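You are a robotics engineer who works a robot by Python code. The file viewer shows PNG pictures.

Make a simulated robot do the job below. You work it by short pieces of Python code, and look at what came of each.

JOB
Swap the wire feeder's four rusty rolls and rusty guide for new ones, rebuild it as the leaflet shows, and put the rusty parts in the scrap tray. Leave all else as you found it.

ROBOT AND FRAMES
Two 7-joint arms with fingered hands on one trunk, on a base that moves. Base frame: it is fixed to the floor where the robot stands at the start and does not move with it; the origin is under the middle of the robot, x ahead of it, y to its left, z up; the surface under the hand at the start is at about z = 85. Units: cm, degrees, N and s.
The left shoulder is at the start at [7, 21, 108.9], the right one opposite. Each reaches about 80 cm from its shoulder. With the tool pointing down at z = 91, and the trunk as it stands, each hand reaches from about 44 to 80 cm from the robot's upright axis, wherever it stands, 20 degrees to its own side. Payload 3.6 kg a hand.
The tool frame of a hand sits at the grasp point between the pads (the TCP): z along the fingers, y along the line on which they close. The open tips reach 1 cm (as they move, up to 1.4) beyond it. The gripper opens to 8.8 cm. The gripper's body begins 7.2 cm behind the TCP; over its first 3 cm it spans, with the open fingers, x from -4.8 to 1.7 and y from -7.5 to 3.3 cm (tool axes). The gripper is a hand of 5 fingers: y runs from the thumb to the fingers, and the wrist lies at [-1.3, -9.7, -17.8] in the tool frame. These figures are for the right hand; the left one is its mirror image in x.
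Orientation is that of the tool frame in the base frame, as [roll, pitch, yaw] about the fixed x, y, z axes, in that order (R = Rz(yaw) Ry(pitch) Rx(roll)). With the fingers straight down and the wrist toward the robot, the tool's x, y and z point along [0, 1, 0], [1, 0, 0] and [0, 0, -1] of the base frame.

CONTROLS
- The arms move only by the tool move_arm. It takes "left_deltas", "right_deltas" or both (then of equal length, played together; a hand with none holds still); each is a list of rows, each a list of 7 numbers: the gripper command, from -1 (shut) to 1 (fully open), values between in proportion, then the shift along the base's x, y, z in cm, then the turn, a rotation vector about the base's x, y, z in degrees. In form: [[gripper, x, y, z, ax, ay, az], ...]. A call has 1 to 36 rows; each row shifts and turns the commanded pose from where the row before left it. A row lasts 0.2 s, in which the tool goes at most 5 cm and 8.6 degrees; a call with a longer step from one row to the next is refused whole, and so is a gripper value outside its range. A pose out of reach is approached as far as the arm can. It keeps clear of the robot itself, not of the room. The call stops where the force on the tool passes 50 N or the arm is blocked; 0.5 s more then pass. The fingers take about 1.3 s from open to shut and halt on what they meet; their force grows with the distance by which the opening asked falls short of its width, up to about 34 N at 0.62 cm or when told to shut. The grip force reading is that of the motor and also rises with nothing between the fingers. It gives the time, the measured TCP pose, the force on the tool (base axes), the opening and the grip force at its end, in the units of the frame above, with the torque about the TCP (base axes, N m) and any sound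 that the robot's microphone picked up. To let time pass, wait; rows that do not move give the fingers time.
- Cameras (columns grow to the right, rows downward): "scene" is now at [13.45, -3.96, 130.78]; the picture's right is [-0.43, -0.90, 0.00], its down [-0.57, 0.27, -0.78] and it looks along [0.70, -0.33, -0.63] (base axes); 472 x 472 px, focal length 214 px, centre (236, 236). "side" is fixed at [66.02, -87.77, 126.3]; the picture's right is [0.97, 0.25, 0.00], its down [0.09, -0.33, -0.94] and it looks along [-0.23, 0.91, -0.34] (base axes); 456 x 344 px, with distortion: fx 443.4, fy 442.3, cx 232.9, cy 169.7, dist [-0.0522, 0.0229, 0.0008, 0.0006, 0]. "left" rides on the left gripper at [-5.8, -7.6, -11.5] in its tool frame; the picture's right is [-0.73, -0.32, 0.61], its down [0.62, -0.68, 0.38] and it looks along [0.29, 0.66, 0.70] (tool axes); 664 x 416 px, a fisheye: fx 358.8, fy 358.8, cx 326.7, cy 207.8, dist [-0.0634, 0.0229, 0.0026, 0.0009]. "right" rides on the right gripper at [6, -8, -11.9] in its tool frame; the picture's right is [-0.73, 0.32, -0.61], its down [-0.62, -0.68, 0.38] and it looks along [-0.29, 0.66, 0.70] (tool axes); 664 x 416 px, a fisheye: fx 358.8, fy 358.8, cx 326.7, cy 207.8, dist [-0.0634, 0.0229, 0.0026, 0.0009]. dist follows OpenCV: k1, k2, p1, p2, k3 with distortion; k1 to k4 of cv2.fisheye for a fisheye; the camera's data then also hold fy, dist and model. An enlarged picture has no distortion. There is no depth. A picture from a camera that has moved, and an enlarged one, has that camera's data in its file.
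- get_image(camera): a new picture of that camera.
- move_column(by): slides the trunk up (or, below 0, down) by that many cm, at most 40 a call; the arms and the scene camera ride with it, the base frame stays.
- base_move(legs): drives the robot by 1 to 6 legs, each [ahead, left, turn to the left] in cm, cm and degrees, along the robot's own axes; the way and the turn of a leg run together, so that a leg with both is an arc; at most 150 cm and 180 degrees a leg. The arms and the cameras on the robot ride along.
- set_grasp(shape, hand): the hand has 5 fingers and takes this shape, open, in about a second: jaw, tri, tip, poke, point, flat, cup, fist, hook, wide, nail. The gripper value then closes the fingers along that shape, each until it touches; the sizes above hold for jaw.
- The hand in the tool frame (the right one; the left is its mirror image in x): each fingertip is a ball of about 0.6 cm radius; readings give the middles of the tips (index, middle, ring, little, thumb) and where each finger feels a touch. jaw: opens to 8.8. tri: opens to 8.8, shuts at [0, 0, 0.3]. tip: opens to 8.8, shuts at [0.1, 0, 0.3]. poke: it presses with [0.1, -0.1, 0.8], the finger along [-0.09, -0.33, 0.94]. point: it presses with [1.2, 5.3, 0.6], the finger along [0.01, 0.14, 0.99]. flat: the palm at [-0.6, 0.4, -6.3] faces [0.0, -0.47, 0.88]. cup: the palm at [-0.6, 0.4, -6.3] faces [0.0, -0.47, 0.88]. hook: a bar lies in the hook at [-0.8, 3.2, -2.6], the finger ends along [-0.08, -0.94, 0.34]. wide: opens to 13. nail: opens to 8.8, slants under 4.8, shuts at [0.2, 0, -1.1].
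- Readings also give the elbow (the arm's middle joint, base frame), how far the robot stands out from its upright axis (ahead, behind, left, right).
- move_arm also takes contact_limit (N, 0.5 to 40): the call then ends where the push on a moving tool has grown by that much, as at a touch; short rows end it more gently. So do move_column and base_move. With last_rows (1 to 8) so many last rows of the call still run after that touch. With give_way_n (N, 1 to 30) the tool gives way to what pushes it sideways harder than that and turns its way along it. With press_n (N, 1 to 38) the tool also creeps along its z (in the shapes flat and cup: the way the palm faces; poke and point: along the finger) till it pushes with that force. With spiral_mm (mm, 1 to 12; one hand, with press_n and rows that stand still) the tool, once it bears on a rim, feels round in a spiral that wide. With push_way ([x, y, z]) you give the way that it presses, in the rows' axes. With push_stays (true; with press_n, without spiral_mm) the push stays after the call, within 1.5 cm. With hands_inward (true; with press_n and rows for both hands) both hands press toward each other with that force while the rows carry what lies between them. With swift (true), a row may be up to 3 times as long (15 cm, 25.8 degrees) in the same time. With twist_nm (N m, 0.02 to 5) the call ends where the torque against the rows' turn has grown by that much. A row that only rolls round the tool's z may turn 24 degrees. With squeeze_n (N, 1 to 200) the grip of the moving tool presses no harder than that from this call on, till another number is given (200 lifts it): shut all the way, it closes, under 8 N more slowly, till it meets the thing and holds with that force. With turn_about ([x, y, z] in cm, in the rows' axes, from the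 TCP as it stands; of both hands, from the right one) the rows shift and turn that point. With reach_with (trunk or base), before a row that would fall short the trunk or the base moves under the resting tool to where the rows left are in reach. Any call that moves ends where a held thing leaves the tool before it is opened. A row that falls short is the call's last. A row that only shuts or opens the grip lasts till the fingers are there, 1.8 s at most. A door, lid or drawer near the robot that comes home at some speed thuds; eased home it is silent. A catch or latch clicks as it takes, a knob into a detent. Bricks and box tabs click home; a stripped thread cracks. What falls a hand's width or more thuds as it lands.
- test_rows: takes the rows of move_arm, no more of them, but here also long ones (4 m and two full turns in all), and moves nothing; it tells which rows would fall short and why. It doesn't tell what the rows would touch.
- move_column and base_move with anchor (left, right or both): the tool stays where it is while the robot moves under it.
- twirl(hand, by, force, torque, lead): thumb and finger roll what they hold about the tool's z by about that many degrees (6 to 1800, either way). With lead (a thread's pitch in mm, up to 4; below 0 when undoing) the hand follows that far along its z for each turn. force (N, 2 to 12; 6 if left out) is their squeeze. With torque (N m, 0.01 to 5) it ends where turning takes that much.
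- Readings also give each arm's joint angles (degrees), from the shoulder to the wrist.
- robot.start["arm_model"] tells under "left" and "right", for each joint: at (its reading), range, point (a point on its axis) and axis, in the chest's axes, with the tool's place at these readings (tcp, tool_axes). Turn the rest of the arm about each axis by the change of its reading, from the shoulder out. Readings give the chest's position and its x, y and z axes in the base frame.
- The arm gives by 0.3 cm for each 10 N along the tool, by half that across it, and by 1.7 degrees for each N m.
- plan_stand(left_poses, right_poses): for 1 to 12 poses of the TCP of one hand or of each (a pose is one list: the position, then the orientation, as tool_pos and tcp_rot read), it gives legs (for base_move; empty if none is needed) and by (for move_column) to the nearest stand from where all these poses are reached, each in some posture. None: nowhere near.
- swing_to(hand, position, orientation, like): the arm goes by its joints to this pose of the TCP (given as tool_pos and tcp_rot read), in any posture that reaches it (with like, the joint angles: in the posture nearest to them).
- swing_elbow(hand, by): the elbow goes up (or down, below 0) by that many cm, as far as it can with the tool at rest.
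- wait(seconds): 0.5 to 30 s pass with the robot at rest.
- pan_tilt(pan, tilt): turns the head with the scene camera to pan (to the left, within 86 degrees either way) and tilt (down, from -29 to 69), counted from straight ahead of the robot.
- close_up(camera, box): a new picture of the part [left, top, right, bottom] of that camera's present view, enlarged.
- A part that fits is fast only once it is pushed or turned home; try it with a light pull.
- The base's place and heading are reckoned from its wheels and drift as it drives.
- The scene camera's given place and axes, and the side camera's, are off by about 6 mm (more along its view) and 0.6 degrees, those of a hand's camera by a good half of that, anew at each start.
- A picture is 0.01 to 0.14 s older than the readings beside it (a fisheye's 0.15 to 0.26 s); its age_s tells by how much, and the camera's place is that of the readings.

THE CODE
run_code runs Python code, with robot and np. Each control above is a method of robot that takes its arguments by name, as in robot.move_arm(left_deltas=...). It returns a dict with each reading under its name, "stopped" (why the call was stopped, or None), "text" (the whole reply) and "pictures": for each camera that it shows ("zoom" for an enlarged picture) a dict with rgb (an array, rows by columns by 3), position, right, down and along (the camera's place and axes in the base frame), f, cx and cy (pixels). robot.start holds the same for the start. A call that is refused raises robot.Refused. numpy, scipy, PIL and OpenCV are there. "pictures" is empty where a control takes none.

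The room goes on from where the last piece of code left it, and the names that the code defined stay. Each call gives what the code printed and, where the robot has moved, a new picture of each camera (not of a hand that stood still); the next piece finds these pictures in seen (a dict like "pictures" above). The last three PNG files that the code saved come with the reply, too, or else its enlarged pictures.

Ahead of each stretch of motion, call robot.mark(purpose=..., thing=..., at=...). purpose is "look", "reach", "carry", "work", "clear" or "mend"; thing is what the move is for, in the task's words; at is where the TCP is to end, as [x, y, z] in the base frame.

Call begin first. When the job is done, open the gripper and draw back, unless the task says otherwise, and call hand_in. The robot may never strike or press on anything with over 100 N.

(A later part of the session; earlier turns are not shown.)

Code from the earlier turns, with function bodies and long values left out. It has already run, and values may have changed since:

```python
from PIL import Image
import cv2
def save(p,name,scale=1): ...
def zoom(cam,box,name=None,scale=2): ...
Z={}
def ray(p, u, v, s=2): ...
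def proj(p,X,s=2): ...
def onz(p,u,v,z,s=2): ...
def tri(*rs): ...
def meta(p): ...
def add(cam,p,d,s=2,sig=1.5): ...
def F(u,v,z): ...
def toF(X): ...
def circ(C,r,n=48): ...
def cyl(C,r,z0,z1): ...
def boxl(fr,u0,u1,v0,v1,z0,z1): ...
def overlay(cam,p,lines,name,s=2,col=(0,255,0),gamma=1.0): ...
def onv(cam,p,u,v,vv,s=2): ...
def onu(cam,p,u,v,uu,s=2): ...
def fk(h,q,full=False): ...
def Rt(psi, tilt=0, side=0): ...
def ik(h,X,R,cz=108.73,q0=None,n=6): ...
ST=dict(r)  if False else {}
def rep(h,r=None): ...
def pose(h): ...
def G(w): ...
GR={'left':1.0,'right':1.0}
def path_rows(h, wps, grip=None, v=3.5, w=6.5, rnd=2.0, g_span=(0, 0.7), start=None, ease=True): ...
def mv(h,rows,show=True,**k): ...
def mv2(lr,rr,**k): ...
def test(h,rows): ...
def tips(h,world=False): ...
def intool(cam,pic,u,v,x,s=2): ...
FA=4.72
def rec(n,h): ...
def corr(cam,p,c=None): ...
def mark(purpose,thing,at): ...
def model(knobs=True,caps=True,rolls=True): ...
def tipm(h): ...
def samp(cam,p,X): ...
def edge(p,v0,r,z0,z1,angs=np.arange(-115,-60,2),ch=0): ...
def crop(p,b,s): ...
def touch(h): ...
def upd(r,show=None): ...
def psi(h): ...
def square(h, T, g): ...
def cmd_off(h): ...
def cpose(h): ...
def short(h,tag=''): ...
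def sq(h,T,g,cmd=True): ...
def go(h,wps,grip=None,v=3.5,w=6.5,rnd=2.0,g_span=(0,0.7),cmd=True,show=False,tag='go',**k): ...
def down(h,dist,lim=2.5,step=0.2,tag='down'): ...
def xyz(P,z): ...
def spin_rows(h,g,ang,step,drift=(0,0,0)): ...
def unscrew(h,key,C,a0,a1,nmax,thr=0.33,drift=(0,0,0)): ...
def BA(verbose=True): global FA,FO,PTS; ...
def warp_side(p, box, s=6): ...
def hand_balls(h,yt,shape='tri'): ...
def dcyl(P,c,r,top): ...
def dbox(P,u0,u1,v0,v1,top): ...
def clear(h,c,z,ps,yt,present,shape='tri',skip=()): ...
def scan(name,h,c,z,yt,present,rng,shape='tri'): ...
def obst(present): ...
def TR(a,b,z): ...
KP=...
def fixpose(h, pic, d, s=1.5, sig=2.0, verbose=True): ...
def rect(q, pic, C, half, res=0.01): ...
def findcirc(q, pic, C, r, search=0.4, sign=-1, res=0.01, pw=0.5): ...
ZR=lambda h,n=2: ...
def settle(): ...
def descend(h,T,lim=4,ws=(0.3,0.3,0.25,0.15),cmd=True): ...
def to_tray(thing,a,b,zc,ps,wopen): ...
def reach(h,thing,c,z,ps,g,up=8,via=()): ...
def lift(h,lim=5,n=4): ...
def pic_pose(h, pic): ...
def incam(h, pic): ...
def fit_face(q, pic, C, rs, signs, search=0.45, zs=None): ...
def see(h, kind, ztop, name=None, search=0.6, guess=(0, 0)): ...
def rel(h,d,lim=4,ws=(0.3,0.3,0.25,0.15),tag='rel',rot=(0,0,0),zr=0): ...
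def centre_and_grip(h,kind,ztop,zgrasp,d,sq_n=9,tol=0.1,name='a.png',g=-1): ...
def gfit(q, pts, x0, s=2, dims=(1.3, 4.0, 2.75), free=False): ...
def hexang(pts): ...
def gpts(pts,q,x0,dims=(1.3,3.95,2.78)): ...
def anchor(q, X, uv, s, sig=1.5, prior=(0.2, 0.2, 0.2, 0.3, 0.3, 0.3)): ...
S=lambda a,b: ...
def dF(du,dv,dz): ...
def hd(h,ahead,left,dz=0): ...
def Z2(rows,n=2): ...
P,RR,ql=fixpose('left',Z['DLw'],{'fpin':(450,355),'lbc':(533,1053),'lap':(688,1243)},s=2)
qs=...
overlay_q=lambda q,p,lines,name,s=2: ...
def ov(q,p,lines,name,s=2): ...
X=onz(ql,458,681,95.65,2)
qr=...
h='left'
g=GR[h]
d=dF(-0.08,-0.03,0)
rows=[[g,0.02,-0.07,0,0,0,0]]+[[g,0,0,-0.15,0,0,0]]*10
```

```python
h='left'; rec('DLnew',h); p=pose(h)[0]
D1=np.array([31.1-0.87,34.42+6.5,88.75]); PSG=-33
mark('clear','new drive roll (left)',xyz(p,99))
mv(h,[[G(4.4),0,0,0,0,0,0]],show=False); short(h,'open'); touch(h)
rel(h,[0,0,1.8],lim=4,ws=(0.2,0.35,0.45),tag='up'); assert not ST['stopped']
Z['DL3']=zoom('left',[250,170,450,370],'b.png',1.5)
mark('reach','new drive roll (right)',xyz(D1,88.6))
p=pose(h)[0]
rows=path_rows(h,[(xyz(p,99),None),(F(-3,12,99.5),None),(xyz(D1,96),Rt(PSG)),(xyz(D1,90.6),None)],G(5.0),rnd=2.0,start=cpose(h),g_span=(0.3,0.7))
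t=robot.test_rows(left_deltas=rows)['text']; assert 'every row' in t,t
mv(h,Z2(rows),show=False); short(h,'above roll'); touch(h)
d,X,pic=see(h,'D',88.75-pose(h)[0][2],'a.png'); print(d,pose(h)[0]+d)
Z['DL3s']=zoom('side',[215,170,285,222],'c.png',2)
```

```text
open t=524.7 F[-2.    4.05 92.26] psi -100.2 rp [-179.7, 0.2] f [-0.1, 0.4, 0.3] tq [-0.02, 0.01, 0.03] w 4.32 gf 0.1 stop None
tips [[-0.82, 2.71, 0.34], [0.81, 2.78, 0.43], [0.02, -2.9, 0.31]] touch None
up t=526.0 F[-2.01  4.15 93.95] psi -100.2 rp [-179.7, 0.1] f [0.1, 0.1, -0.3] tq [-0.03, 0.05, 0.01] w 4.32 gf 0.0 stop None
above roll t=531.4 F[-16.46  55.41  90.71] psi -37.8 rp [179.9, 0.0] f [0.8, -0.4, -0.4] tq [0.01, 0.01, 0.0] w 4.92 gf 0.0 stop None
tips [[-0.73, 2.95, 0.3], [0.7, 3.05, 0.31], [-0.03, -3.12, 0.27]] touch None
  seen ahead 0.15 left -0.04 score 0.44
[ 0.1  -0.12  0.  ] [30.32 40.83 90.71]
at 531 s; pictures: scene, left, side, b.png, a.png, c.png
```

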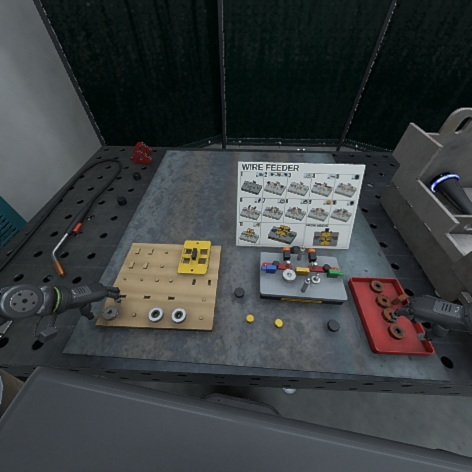

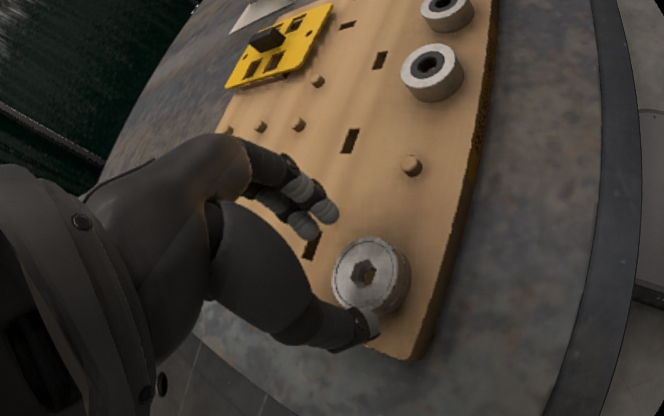

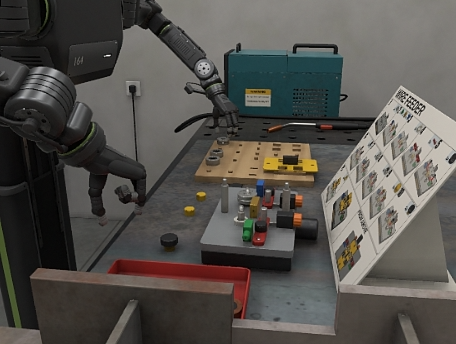

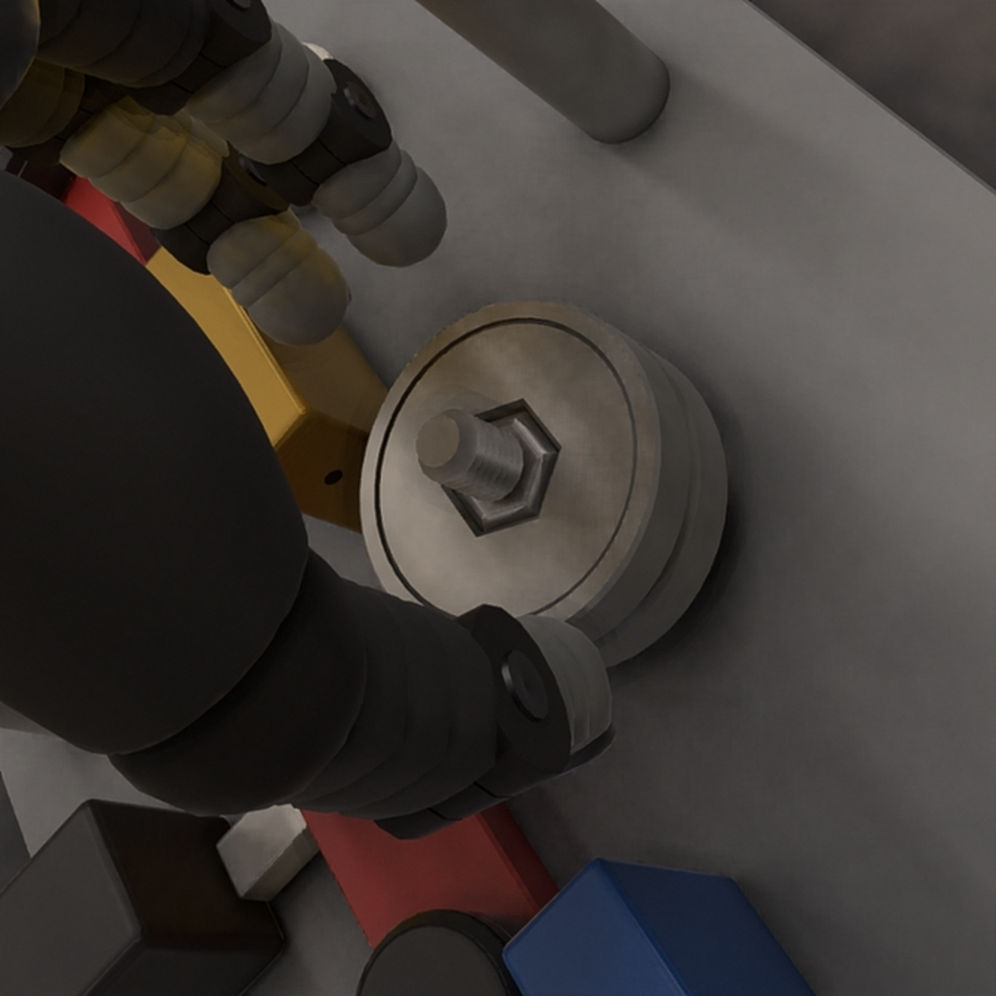

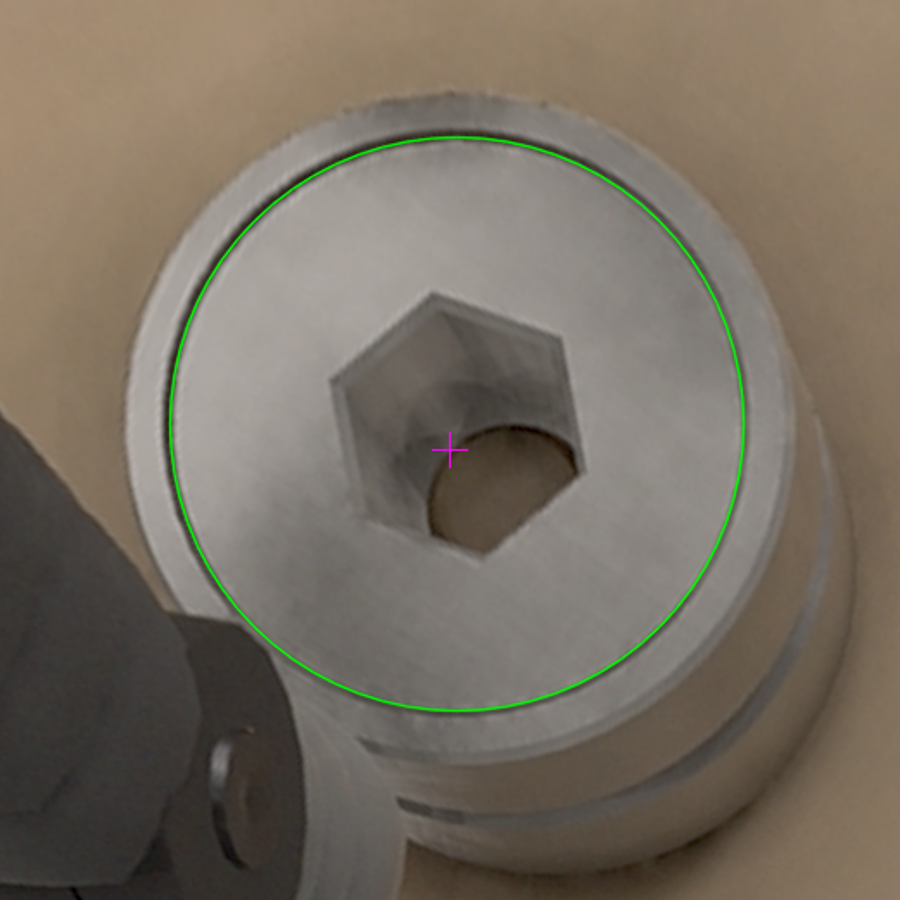

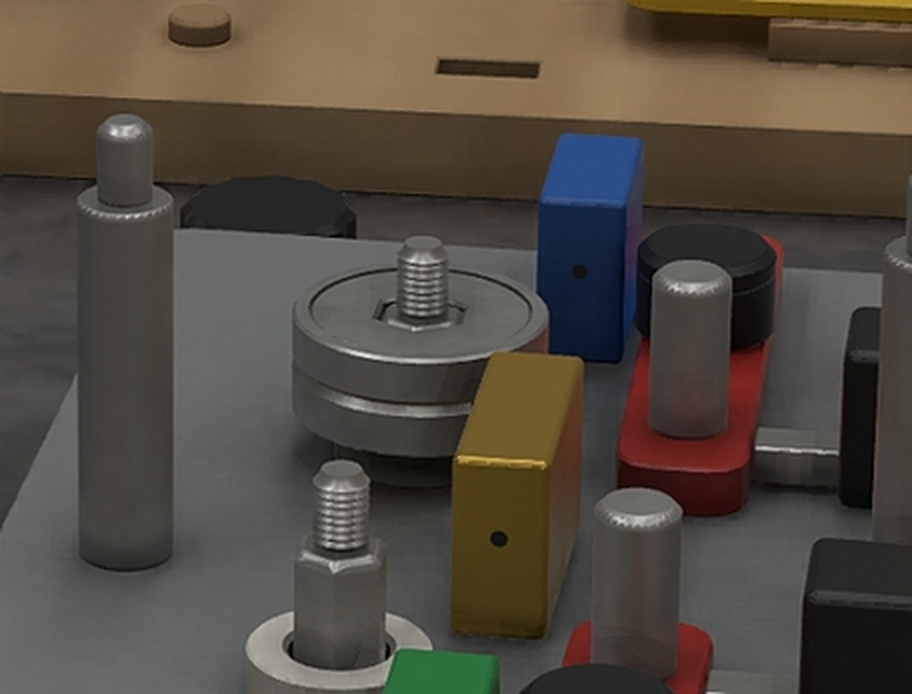

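```python
h='left'
rel(h,hd(h,0.03,-0.07,88.6-pose(h)[0][2]),zr=1); assert not ST['stopped']
d,X,pic=see(h,'D',88.75-pose(h)[0][2])
assert abs(X[0])<0.35 and abs(X[1])<0.3
mv(h,[[-1,0,0,0,0,0,0]]*3,squeeze_n=12,show=False); short(h,'grip'); touch(h)
assert sum(t is not None for t in ST['left_touch'])==3
mark('carry','new drive roll (right)',F(-2,-4.2,92.3))
mv(h,Z2([[-1,0,0,0.3,0,0,0]]*3+[[-1,0,0,0.5,0,0,0]]*3),contact_limit=6,show=False); short(h,'lift'); touch(h)
d,X,pic=see(h,'D',0.15,'b.png'); Z['D1h']=pic
```

```text
rel t=532.9 F[-16.46  55.24  88.56] psi -37.8 rp [179.9, 0.0] f [0.8, -0.3, -0.1] tq [0.02, 0.01, 0.0] w 4.92 gf 0.1 stop None
  seen ahead -0.01 left 0.20 score 0.27
grip t=534.7 F[-16.48  55.24  88.51] psi -37.8 rp [179.9, 0.0] f [-0.6, 0.0, 0.2] tq [-0.01, 0.0, 0.0] w 3.18 gf 8.6 stop None
tips [[-0.67, 2.01, 0.29], [0.7, 2.06, 0.24], [0.03, -2.46, 0.26]] touch [[-0.68, 1.63, 0.3], [0.64, 1.6, 0.29], None, None, [-0.01, -2.14, 0.37]]
lift t=536.5 F[-16.38  55.29  90.93] psi -37.8 rp [179.9, 0.0] f [0.4, 0.2, -1.6] tq [0.0, -0.01, 0.04] w 2.93 gf 12.5 stop None
tips [[-0.82, 1.91, 0.48], [0.69, 1.92, 0.36], [0.13, -2.52, 0.13]] touch [[-0.62, 1.59, 0.39], [0.64, 1.51, 0.28], None, None, [0.0, -2.11, 0.28]]
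  seen ahead 0.00 left 0.23 score 0.32
at 537 s; pictures: scene, left, side, b.png
```

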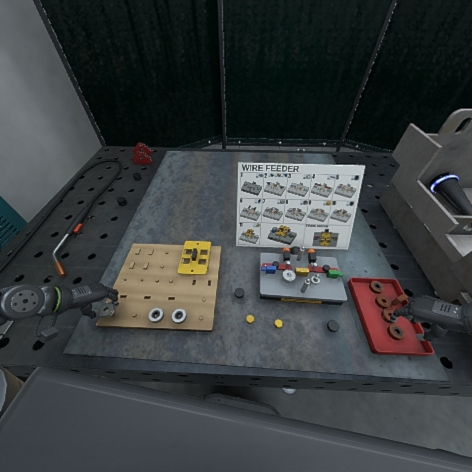

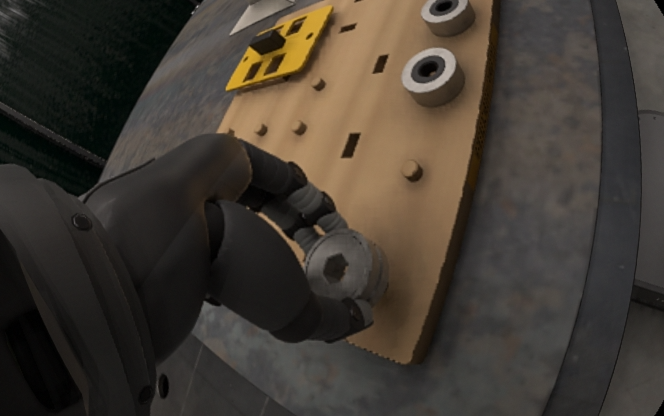

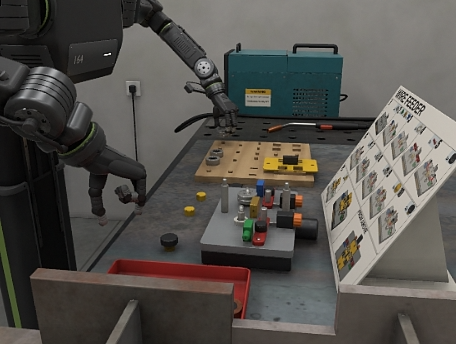

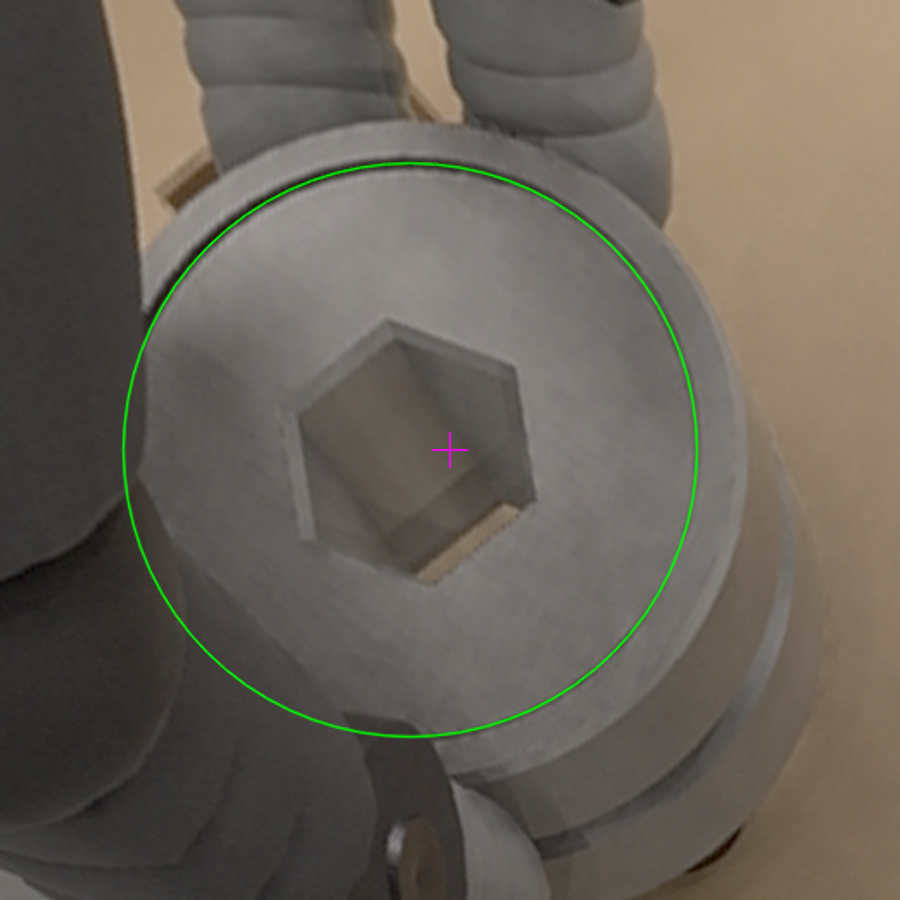

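```python
h='left'; p=pose(h)[0]
T=F(-2.15,-4.3,95.5)
rows=path_rows(h,[(xyz(p,96)+[1,-2,0],None),(F(-1.5,10,99.3),Rt(FA-98.6)),(F(-2.1,-4.3,99.0),None),(T,None)],rnd=2.0,start=cpose(h))
t=robot.test_rows(left_deltas=rows)['text']; assert 'every row' in t,t
mv(h,Z2(rows),show=False); short(h,'above shaft'); touch(h)
d,X,pic=see(h,'D',0.15,None)
Z['DRw']=zoom('left',[200,60,556,416],'a.png',2)
Z['DRr']=zoom('right',[330,60,420,150],'b.png',1.5); Z['DRs']=zoom('side',[210,180,280,232],'c.png',2)
```

```text
above shaft t=542.5 F[-2.1  -4.26 95.43] psi -98.7 rp [-179.7, -0.1] f [-0.2, -0.7, -0.9] tq [-0.04, -0.01, 0.0] w 2.94 gf 12.3 stop None
tips [[-0.72, 1.88, 0.27], [0.66, 1.79, 0.3], [0.13, -2.52, 0.13]] touch [[-0.73, 1.53, 0.3], [0.66, 1.53, 0.35], None, None, [0.02, -2.24, 0.24]]
  seen ahead -0.05 left 0.21 score 0.28
at 543 s; pictures: scene, left, side, a.png, b.png, c.png
```

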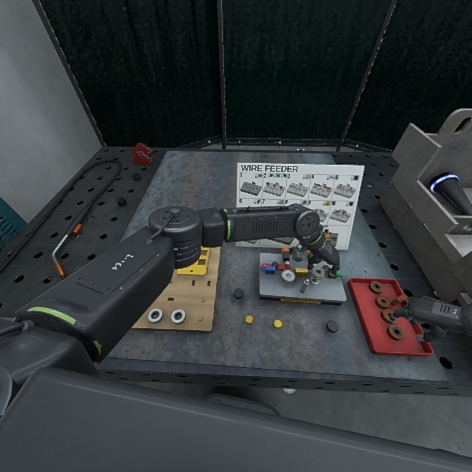

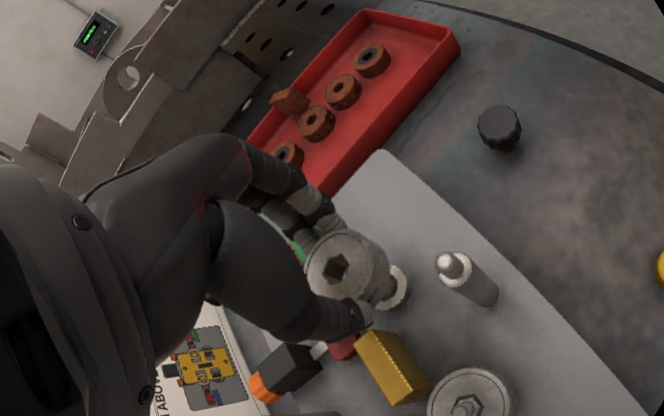

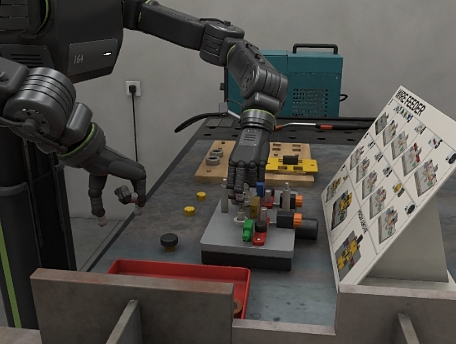

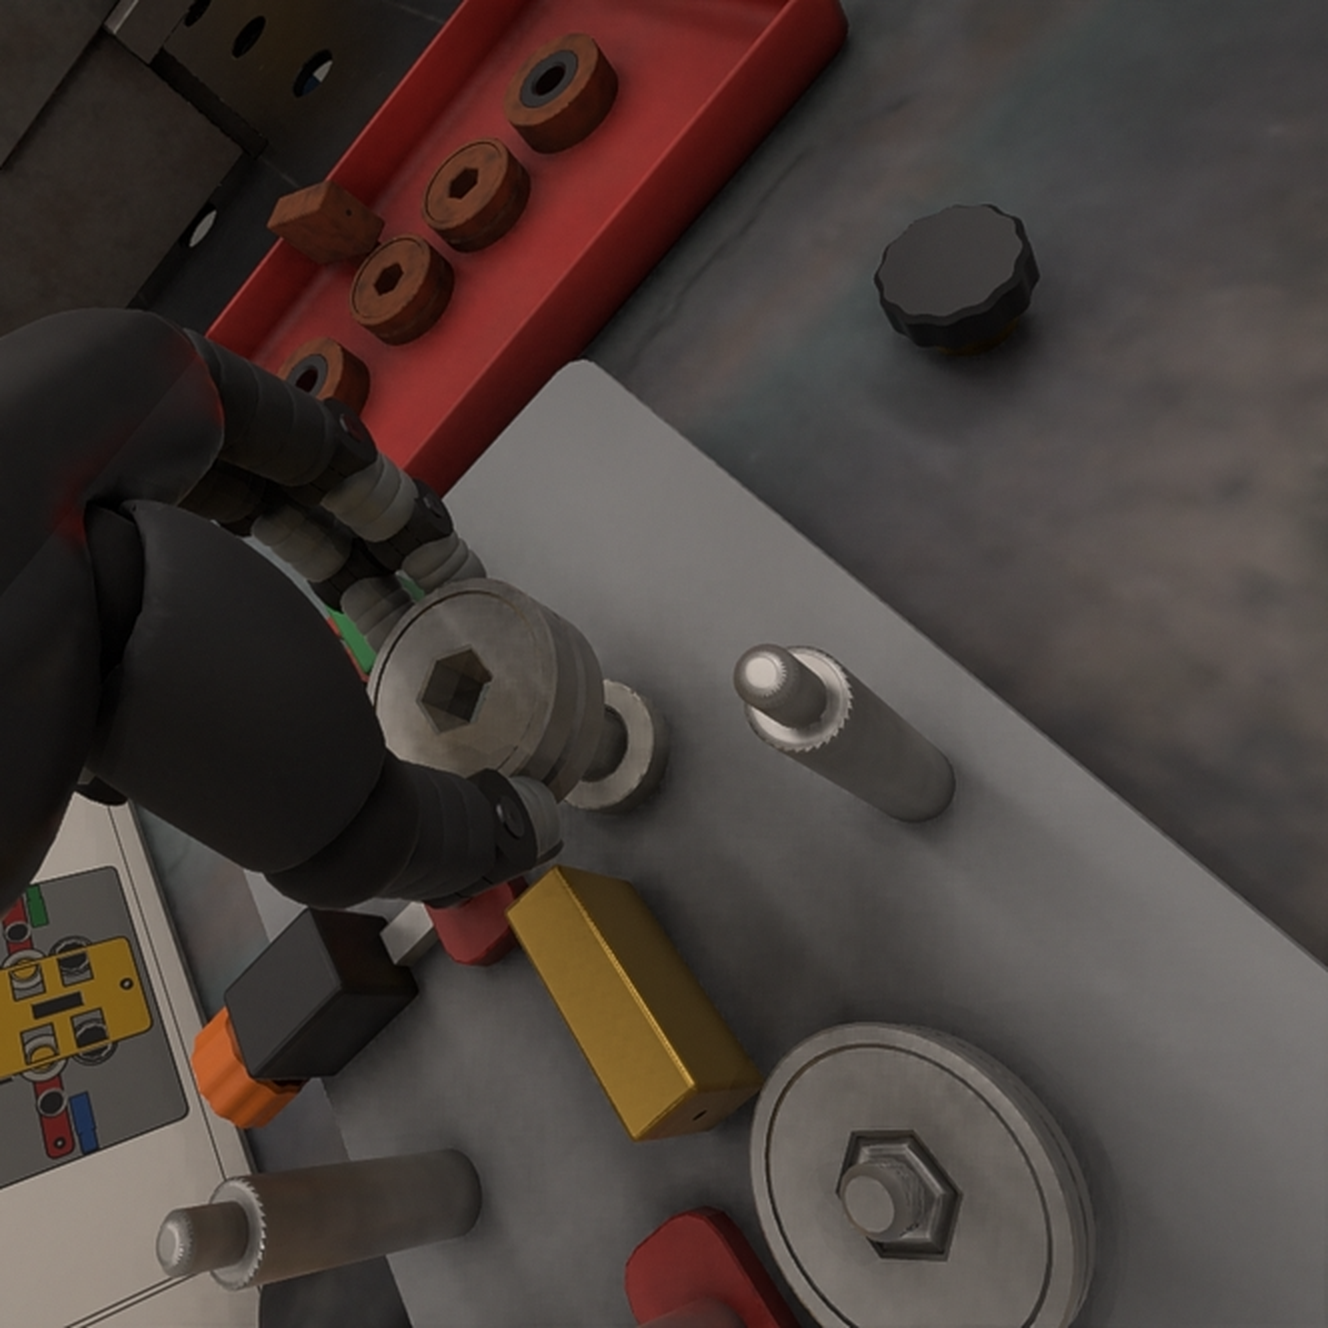

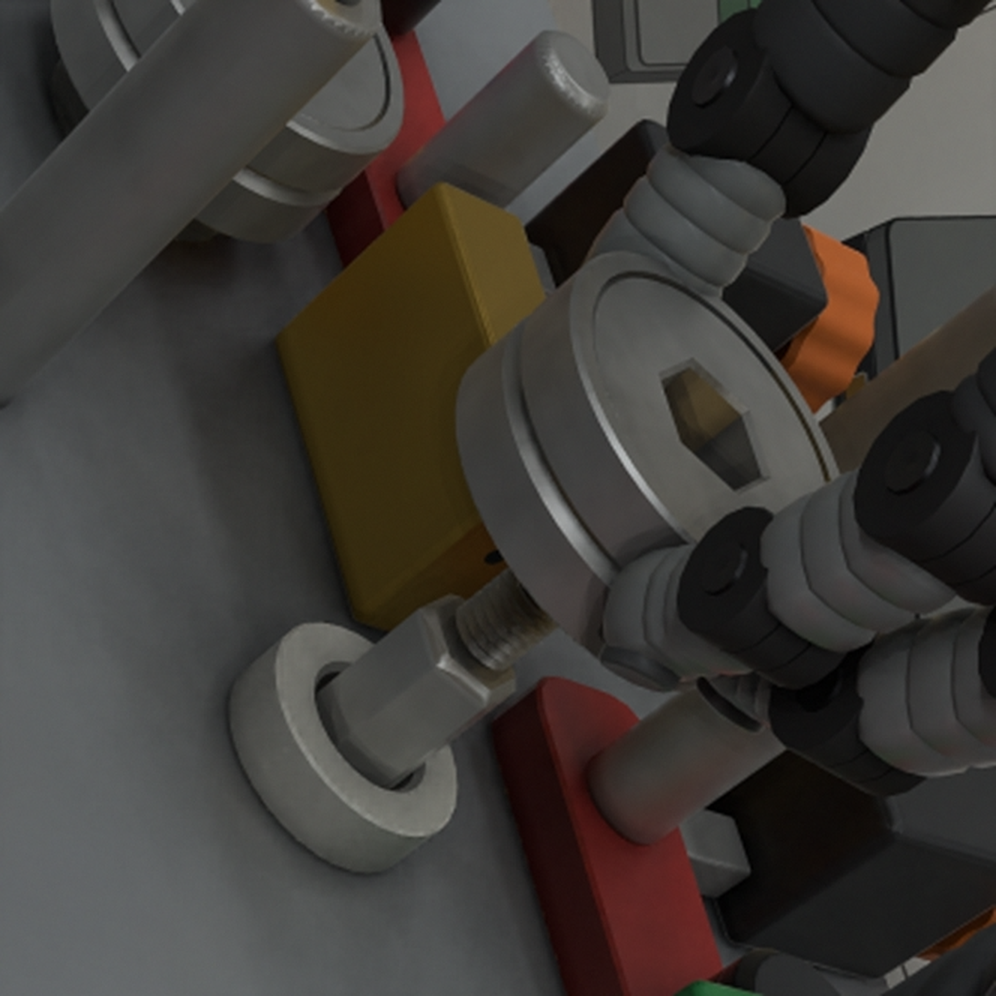

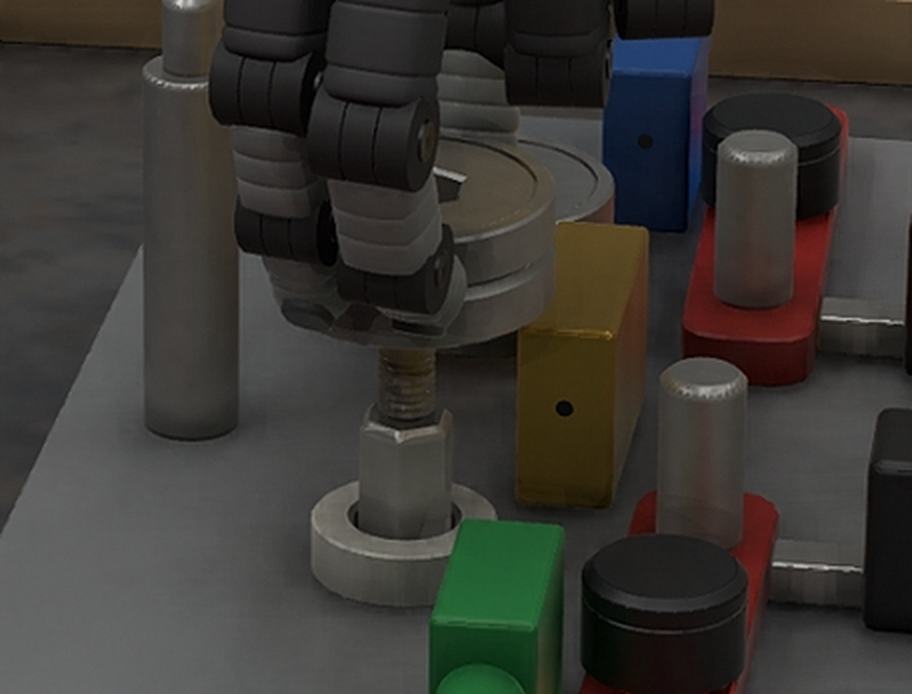

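```python
P,RR,ql=fixpose('left',Z['DRw'],{'fpin':(762,675),'rpin':(171,1244),'studL':(868,1203)},s=2)
print('spacer',[ (toF(a),b) for a,b in [findcirc(ql,Z['DRw'],F(-2,-4.2,90.85),r,0.3,-1) for r in (1.3,)]])
qr=anchor(corr('right',Z['DRr']),[F(-0.62,1.97,92.8),F(-0.62,1.97,90.03),F(-0.62,-1.97,90.03)],[(442,183),(276,341),(358,619)],1.5)
print('spacer r',[ (toF(a),b) for a,b in [findcirc(qr,Z['DRr'],F(-2,-4.2,90.85),r,0.3,-1) for r in (1.3,)]])
hl=[(473,648),(490,679),(470,720),(435,734),(417,698),(437,657)]
hr=[(691,359),(747,413),(769,477),(735,491),(682,441),(661,377)]
X,e=tri(ray(ql,*np.mean(hl,0),2),ray(qr,*np.mean(hr,0),1.5)); print(toF(X),e)
print(hexang([toF(onz(ql,u,v,X[2],2)) for u,v in hl+hl[:1]]),hexang([toF(onz(qr,u,v,X[2],1.5)) for u,v in hr+hr[:1]]))
ov(qr,Z['DRr'],cyl(X,1.98,X[2]-1.6,X[2])+cyl(X,1.66,X[2],X[2])+cyl(F(-2,-4.2,0),1.3,90.03,90.85)+cyl(F(-2,-4.2,0),0.4,92.45,93.0),'b.png',1.5)
print(toF(cpose('left')[0]))
```

```text
true F [-2.07 -4.18 95.63] read [-2.1  -4.26 95.43] cmd [-2.16 -4.34 95.46] rot corr [ 0.18 -0.05  0.06] res [-0.5 -0.9 -1.   0.   0.9  0.7]
spacer [(array([-2.03, -4.14, 90.85]), 0.4229389429092407)]
  anchor [-0.22 -0.46  0.17 -0.04 -0.03  0.05] res [ 0.3 -1.5 -0.9 -1.2  0.6  2.9]
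spacer r [(array([-2.12, -4.3 , 90.85]), 0.6724943518638611)]
[-1.97 -3.96 95.66] [0.02 0.02]
(array([-5.7, -7.9,  5. , -4.6, -7.5, -4.3]), array([0.67, 0.72, 0.7 , 0.77, 0.76, 0.74])) (array([-1.6, -0.5, -1.4, -1.2, -1. ,  4. ]), array([0.8 , 0.77, 0.8 , 0.74, 0.76, 0.78]))
[-2.16 -4.34 95.46]
at 543 s; pictures: scene, side, b.png
```

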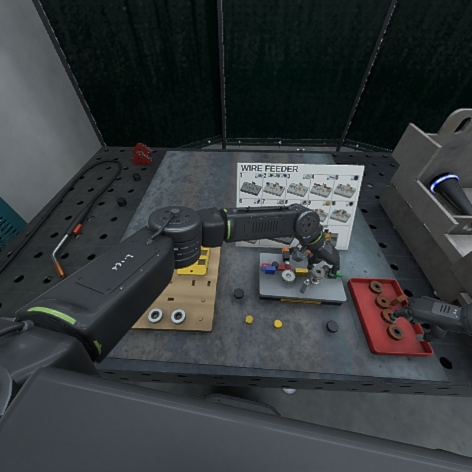

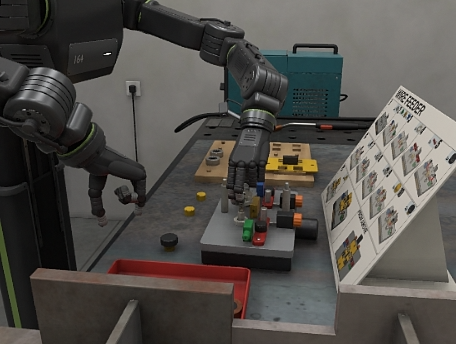

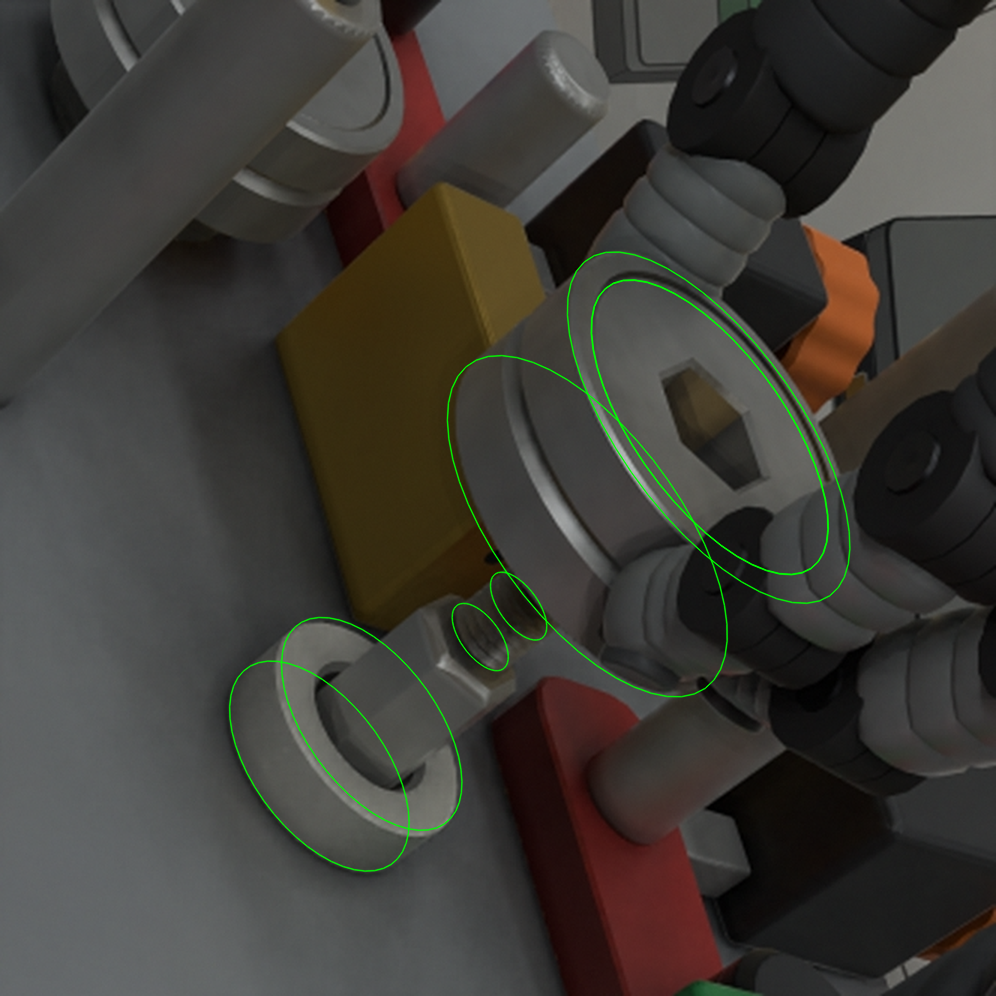

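```python
h='left'; g=GR[h]; d=dF(-0.04,-0.19,0)
rows=[[g,d[0],d[1],-0.25,0,0,0.4]]+[[g,0,0,-0.3,0,0,0]]*3+[[g,0,0,-0.2,0,0,0]]*11
mv(h,[[float(x) for x in r] for r in rows],contact_limit=5,show=False); short(h,'insert'); touch(h)
settle(); print(ST['left_mean force'])
Z['DR1']=zoom('left',[250,170,450,370],'a.png',1.5); Z['DR1s']=zoom('side',[210,190,280,242],'c.png',2)
```

```text
insert t=545.9 F[-2.17 -4.54 92.19] psi -98.2 rp [-179.7, 0.0] f [2.7, 0.8, 0.1] tq [-0.02, 0.04, 0.0] w 3.03 gf 11.8 stop None
tips [[-0.72, 1.88, 0.27], [0.66, 1.79, 0.3], [0.13, -2.52, 0.13]] touch [[-0.69, 1.47, 0.27], [0.58, 1.52, 0.37], None, None, [0.13, -2.24, 0.25]]
[2.77, 0.55, -0.07]
at 546 s; pictures: scene, left, side, a.png, c.png
```

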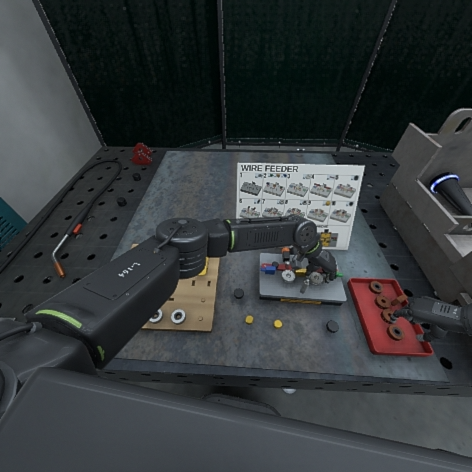

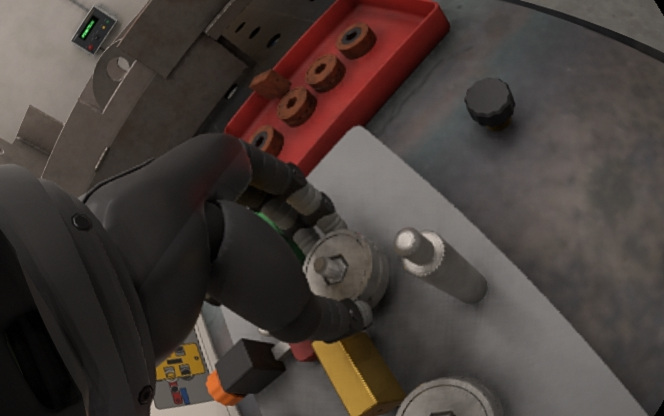

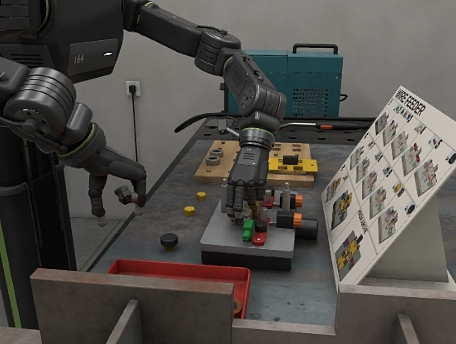

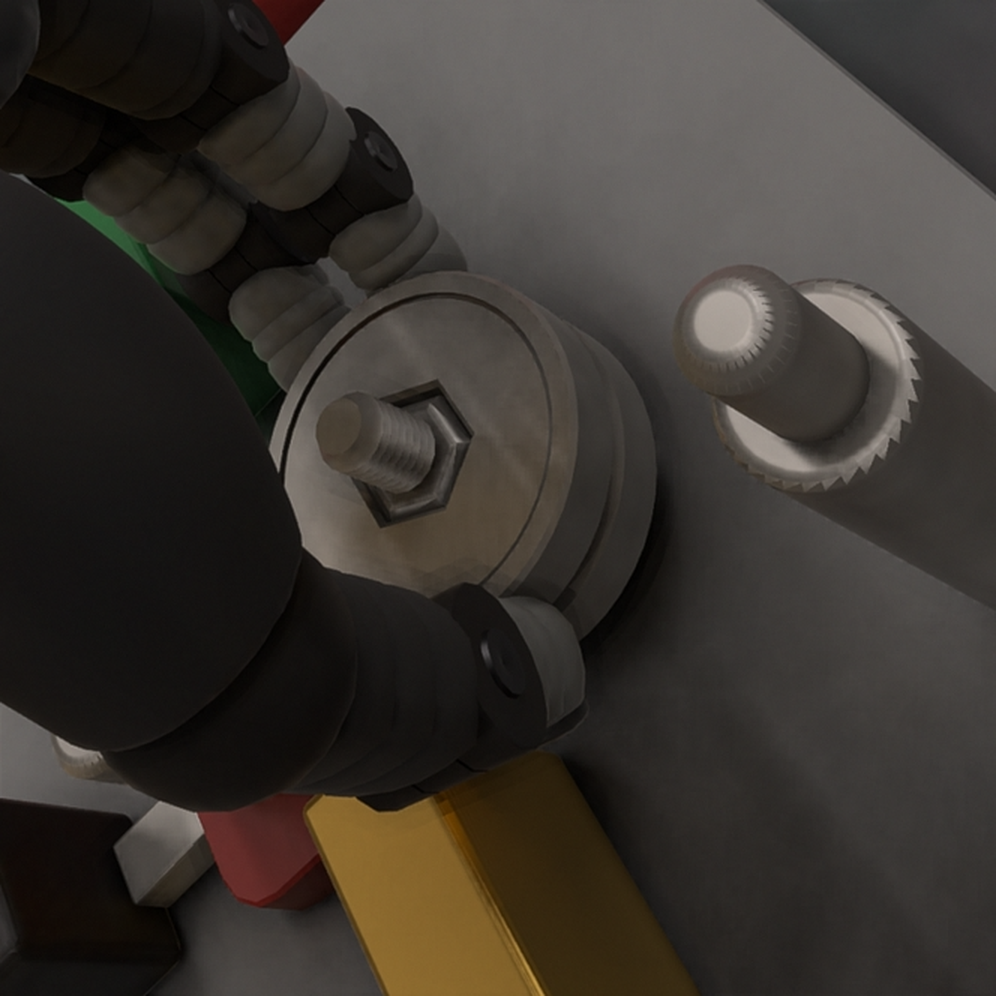

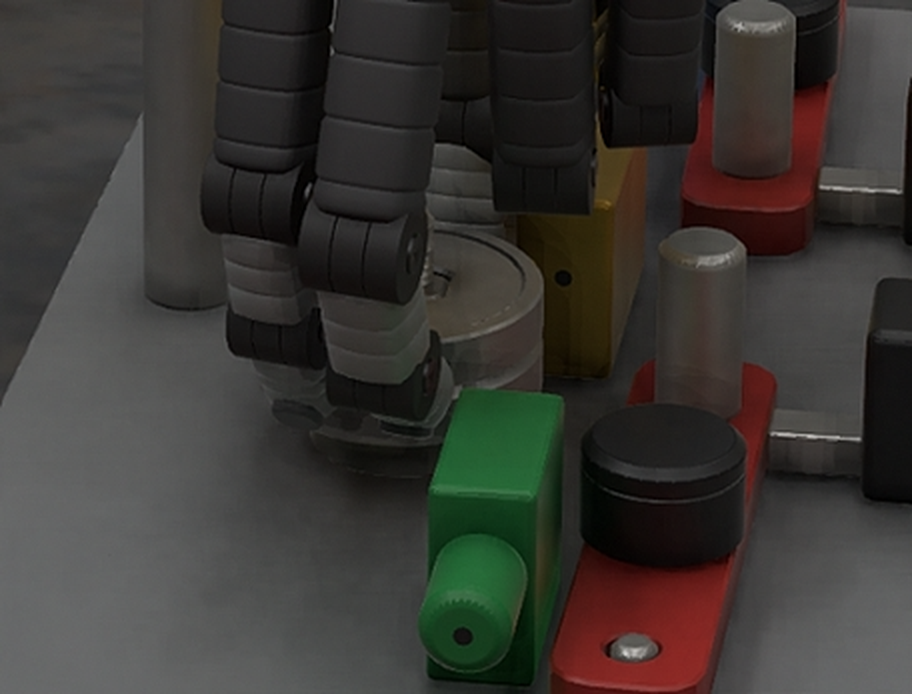

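```python
for z in (92.2,92.6):
  for yt in (2.3,2.7):
    print('z',z,'yt',yt)
    scan('PL','left',(2,4.2),z,yt,['G','DL','DR','PR'],range(-69,-38,3),'tip')
    scan('PR','left',(2.05,-4.2),z,yt,['G','DL','DR'],list(range(-141,-110,3))+[39,45,51,57,63],'tip')
    scan('PR r','right',(2.05,-4.2),z,yt,['G','DL','DR','PL'],range(39,70,3),'tip')
for ps in (-123,-129,-135,51):
    p,R=cpose('left'); T=F(2.05,-4.2,92.2)
    rows=path_rows('left',[(xyz(p,99),None),(xyz(T,99),Rt(FA+ps)),(T,None)],start=(p,R),v=4.5,w=8)
    print(ps,robot.test_rows(left_deltas=rows)['text'].split('\n')[0][:300])
p,R=cpose('right'); T=np.array([32.85,21.4,88.4])
for ps in (55,70,85):
    rows=path_rows('right',[((34,-10,98),None),(xyz(T,96),Rt(ps)),(T,None)],start=(p,R),v=4.5,w=8)
    print('r',ps,robot.test_rows(right_deltas=rows)['text'].split('\n')[0][:300])
```

```text
z 92.2 yt 2.3
PL tip -69:-0.01 bcapL | -66:0.10 bcapL | -63:0.21 bcapL | -60:0.32 bcapL | -57:0.44 bcapL | -54:0.54 armL | -51:0.45 DL | -48:0.31 DL | -45:0.17 DL | -42:0.04 DL | -39:-0.09 DL
PR tip -141:-0.11 DR | -138:0.04 DR | -135:0.19 DR | -132:0.33 DR | -129:0.48 DR | -126:0.46 armR | -123:0.34 bcapR | -120:0.21 bcapR | -117:0.08 bcapR | -114:-0.04 bcapR | -111:-0.14 bcapR | 39:-0.05 DR | 45:0.21 DR | 51:0.48 DR | 57:0.41 bcapR | 63:0.18 bcapR
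PR r tip 39:-0.05 DR | 42:0.08 DR | 45:0.21 DR | 48:0.35 DR | 51:0.48 DR | 54:0.53 bcapR | 57:0.41 bcapR | 60:0.29 bcapR | 63:0.18 bcapR | 66:0.07 bcapR | 69:-0.03 bcapR
z 92.2 yt 2.7
PL tip -69:-0.22 bcapL | -66:-0.08 bcapL | -63:0.06 bcapL | -60:0.20 bcapL | -57:0.35 endL | -54:0.44 endL | -51:0.48 DL | -48:0.33 DL | -45:0.18 DL | -42:0.02 DL | -39:-0.13 DL
PR tip -141:-0.12 DR | -138:0.04 DR | -135:0.21 DR | -132:0.37 DR | -129:0.41 postL | -126:0.38 endR | -123:0.28 endR | -120:0.14 bcapR | -117:-0.01 bcapR | -114:-0.16 bcapR | -111:-0.30 bcapR | 39:-0.10 DR | 45:0.21 DR | 51:0.51 DR | 57:0.31 bcapR | 63:0.02 bcapR
PR r tip 39:-0.10 DR | 42:0.05 DR | 45:0.21 DR | 48:0.36 DR | 51:0.51 DR | 54:0.44 endR | 57:0.31 bcapR | 60:0.17 bcapR | 63:0.02 bcapR | 66:-0.12 bcapR | 69:-0.25 bcapR
z 92.6 yt 2.3
PL tip -69:0.15 bcapL | -66:0.24 bcapL | -63:0.34 bcapL | -60:0.44 bcapL | -57:0.55 bcapL | -54:0.61 DL | -51:0.49 DL | -48:0.36 DL | -45:0.24 DL | -42:0.12 DL | -39:0.00 DL
PR tip -141:0.01 DR | -138:0.13 DR | -135:0.26 DR | -132:0.40 DR | -129:0.53 DR | -126:0.60 bcapR | -123:0.48 bcapR | -120:0.37 bcapR | -117:0.26 bcapR | -114:0.15 bcapR | -111:0.06 bcapR | 39:0.04 DR | 45:0.28 DR | 51:0.53 DR | 57:0.52 bcapR | 63:0.31 bcapR
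PR r tip 39:0.04 DR | 42:0.16 DR | 45:0.28 DR | 48:0.40 DR | 51:0.53 DR | 54:0.63 bcapR | 57:0.52 bcapR | 60:0.41 bcapR | 63:0.31 bcapR | 66:0.22 bcapR | 69:0.13 bcapR
z 92.6 yt 2.7
PL tip -69:-0.08 bcapL | -66:0.03 bcapL | -63:0.16 bcapL | -60:0.29 bcapL | -57:0.42 bcapL | -54:0.56 bcapL | -51:0.49 DL | -48:0.35 DL | -45:0.21 DL | -42:0.07 DL | -39:-0.07 DL
PR tip -141:-0.05 DR | -138:0.10 DR | -135:0.25 DR | -132:0.40 DR | -129:0.53 postL | -126:0.46 endR | -123:0.37 endR | -120:0.25 bcapR | -117:0.12 bcapR | -114:-0.01 bcapR | -111:-0.12 bcapR | 39:-0.03 DR | 45:0.25 DR | 51:0.53 DR | 57:0.39 bcapR | 63:0.13 bcapR
PR r tip 39:-0.03 DR | 42:0.11 DR | 45:0.25 DR | 48:0.39 DR | 51:0.53 DR | 54:0.52 bcapR | 57:0.39 bcapR | 60:0.25 bcapR | 63:0.13 bcapR | 66:0.00 bcapR | 69:-0.11 bcapR
-123 left hand would fall short: row 6, 7, 8 (row 6: joint 2 at its end (1 is at the shoulder); short by 0.4 cm and 2.0 degrees; no clear posture reaches the last pose from here; it does with the base 10.0 cm ahead and 0.0 to the left; it does with the tool turned by [-14.0, -26.0, 0.0] degrees about the
-129 left hand would fall short: row 6, 7, 8, 9 (row 6: joint 2 at its end (1 is at the shoulder); short by 0.7 cm and 5.0 degrees; no clear posture reaches the last pose from here; it does with the base 10.0 cm ahead and 0.0 to the left; it does with the tool turned by [-17.0, -25.0, 0.0] degrees about 
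-135 left hand would fall short: row 6, 7, 8, 9 (row 6: joint 2 at its end (1 is at the shoulder); short by 0.3 cm and 2.0 degrees; no clear posture reaches the last pose from here; it does with the base 7.1 cm ahead and -7.1 to the left; with reach_with the robot looks for a place from which the rows ar
51 left hand would fall short: row 18, 19, 20, 21, 22 (row 18: joint 2, 6 at its end (1 is at the shoulder); short by 0.1 cm and 3.0 degrees; no clear posture reaches the last pose from here; it does with the base 0.0 cm ahead and -10.0 to the left and the trunk moved by -15.0; it does with the tool tu
r 55 right hand would fall short: row 14 (row 14: the arm would meet the other arm; short by 3.7 cm and 0.0 degrees; another posture of the arm reaches the last pose; with reach_with the robot looks for a place from which the rows are in reach)
r 70 right hand would fall short: row 13, 14 (row 13: the arm would meet the other arm; short by 0.7 cm and 0.0 degrees; another posture of the arm reaches the last pose; with reach_with the robot looks for a place from which the rows are in reach)
r 85 right hand would fall short: row 13, 14 (row 13: the arm would meet the other arm; short by 1.0 cm and 1.0 degrees; another posture of the arm reaches the last pose; with reach_with the robot looks for a place from which the rows are in reach)
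at 546 s; pictures: scene, side
```

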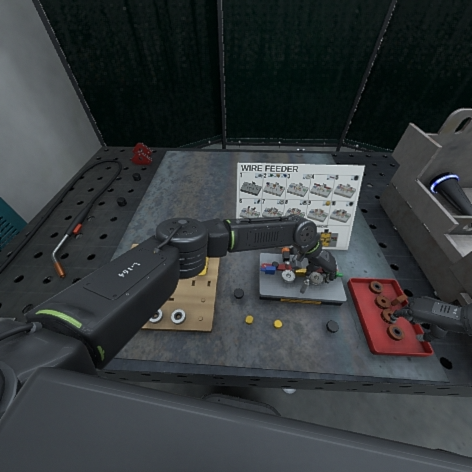

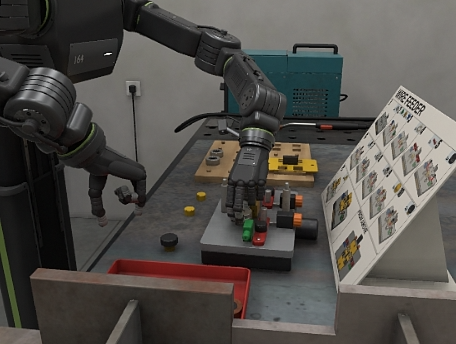

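```python
h='left'; mark('work','new drive roll (right)',F(-2.15,-4.5,92.1))
mv(h,[[-1,0.02,0,-0.1,0,0,0],[-1,0,0,-0.1,0,0,0],[-1,0,0,-0.1,0,0,0]],contact_limit=5,show=False); short(h,'home')
rec('DRnew',h); p=pose(h)[0]
mark('clear','new drive roll (right)',xyz(p,99))
mv(h,[[G(4.4),0,0,0,0,0,0]],show=False); short(h,'open'); touch(h)
rel(h,[0,0,1.8],lim=4,ws=(0.2,0.35,0.45),tag='up'); assert not ST['stopped']
Z['DR3']=zoom('left',[250,170,450,370],'b.png',1.5)
W=np.array([33,41,98.0]); mark('reach','new pressure roll (left)',W)
p=pose(h)[0]
rows=path_rows(h,[(xyz(p,99.3),None),(F(-2,10,99.7),None),(W,Rt(-45))],rnd=2.0,start=cpose(h))
t=robot.test_rows(left_deltas=rows)['text']; assert 'every row' in t,t
mv(h,rows,show=False); short(h,'wait')
upd(robot.set_grasp(shape='tip',hand='left')); GR['left']=1; short(h)
p,R=cpose('right'); T=np.array([32.85,21.4,88.4])
for ps in (56,65,75):
    rows=path_rows('right',[((34,-10,97),None),(xyz(T,96),Rt(ps)),(T,None)],start=(p,R),v=4.5,w=8)
    print('r',ps,robot.test_rows(right_deltas=rows)['text'].split('\n')[0][:300])
Z['DR3r']=zoom('right',[330,60,420,150],'a.png',1.5); Z['P0l']=zoom('left',[280,40,560,320],'c.png',1.5)
```

```text
home t=547.8 F[-2.13 -4.57 92.15] psi -98.2 rp [-179.7, 0.0] f [1.4, 0.0, 1.9] tq [-0.03, 0.01, 0.0] w 2.98 gf 12.3 stop stopped in row 3 (left hand): the force on the tool changed by as much as was asked; the commanded pose now lies on the row's line, as far along as the tool got
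open t=549.3 F[-2.17 -4.5  92.1 ] psi -98.2 rp [-179.7, 0.0] f [-0.3, -0.6, 0.2] tq [-0.02, -0.02, 0.0] w 4.44 gf 0.1 stop None
tips [[-0.65, 2.85, 0.34], [0.72, 2.77, 0.29], [-0.01, -2.87, 0.33]] touch None
up t=550.5 F[-2.12 -4.46 93.78] psi -98.3 rp [-179.6, 0.0] f [-0.3, -0.5, -0.5] tq [-0.01, 0.02, -0.01] w 4.4 gf 0.0 stop None
wait t=556.1 F[-13.48  55.27  97.95] psi -49.8 rp [179.8, -0.1] f [-0.6, 0.4, -0.1] tq [-0.01, -0.02, 0.0] w 4.4 gf 0.1 stop None
 t=557.0 F[-13.49  55.24  97.95] psi -49.8 rp [179.8, -0.1] f [-0.6, 0.0, -0.1] tq [0.01, -0.02, -0.01] w 8.42 gf 0.0 stop None
r 56 every row is in reach
r 65 every row is in reach
r 75 every row is in reach
at 557 s; pictures: scene, left, side, b.png, a.png, c.png
```

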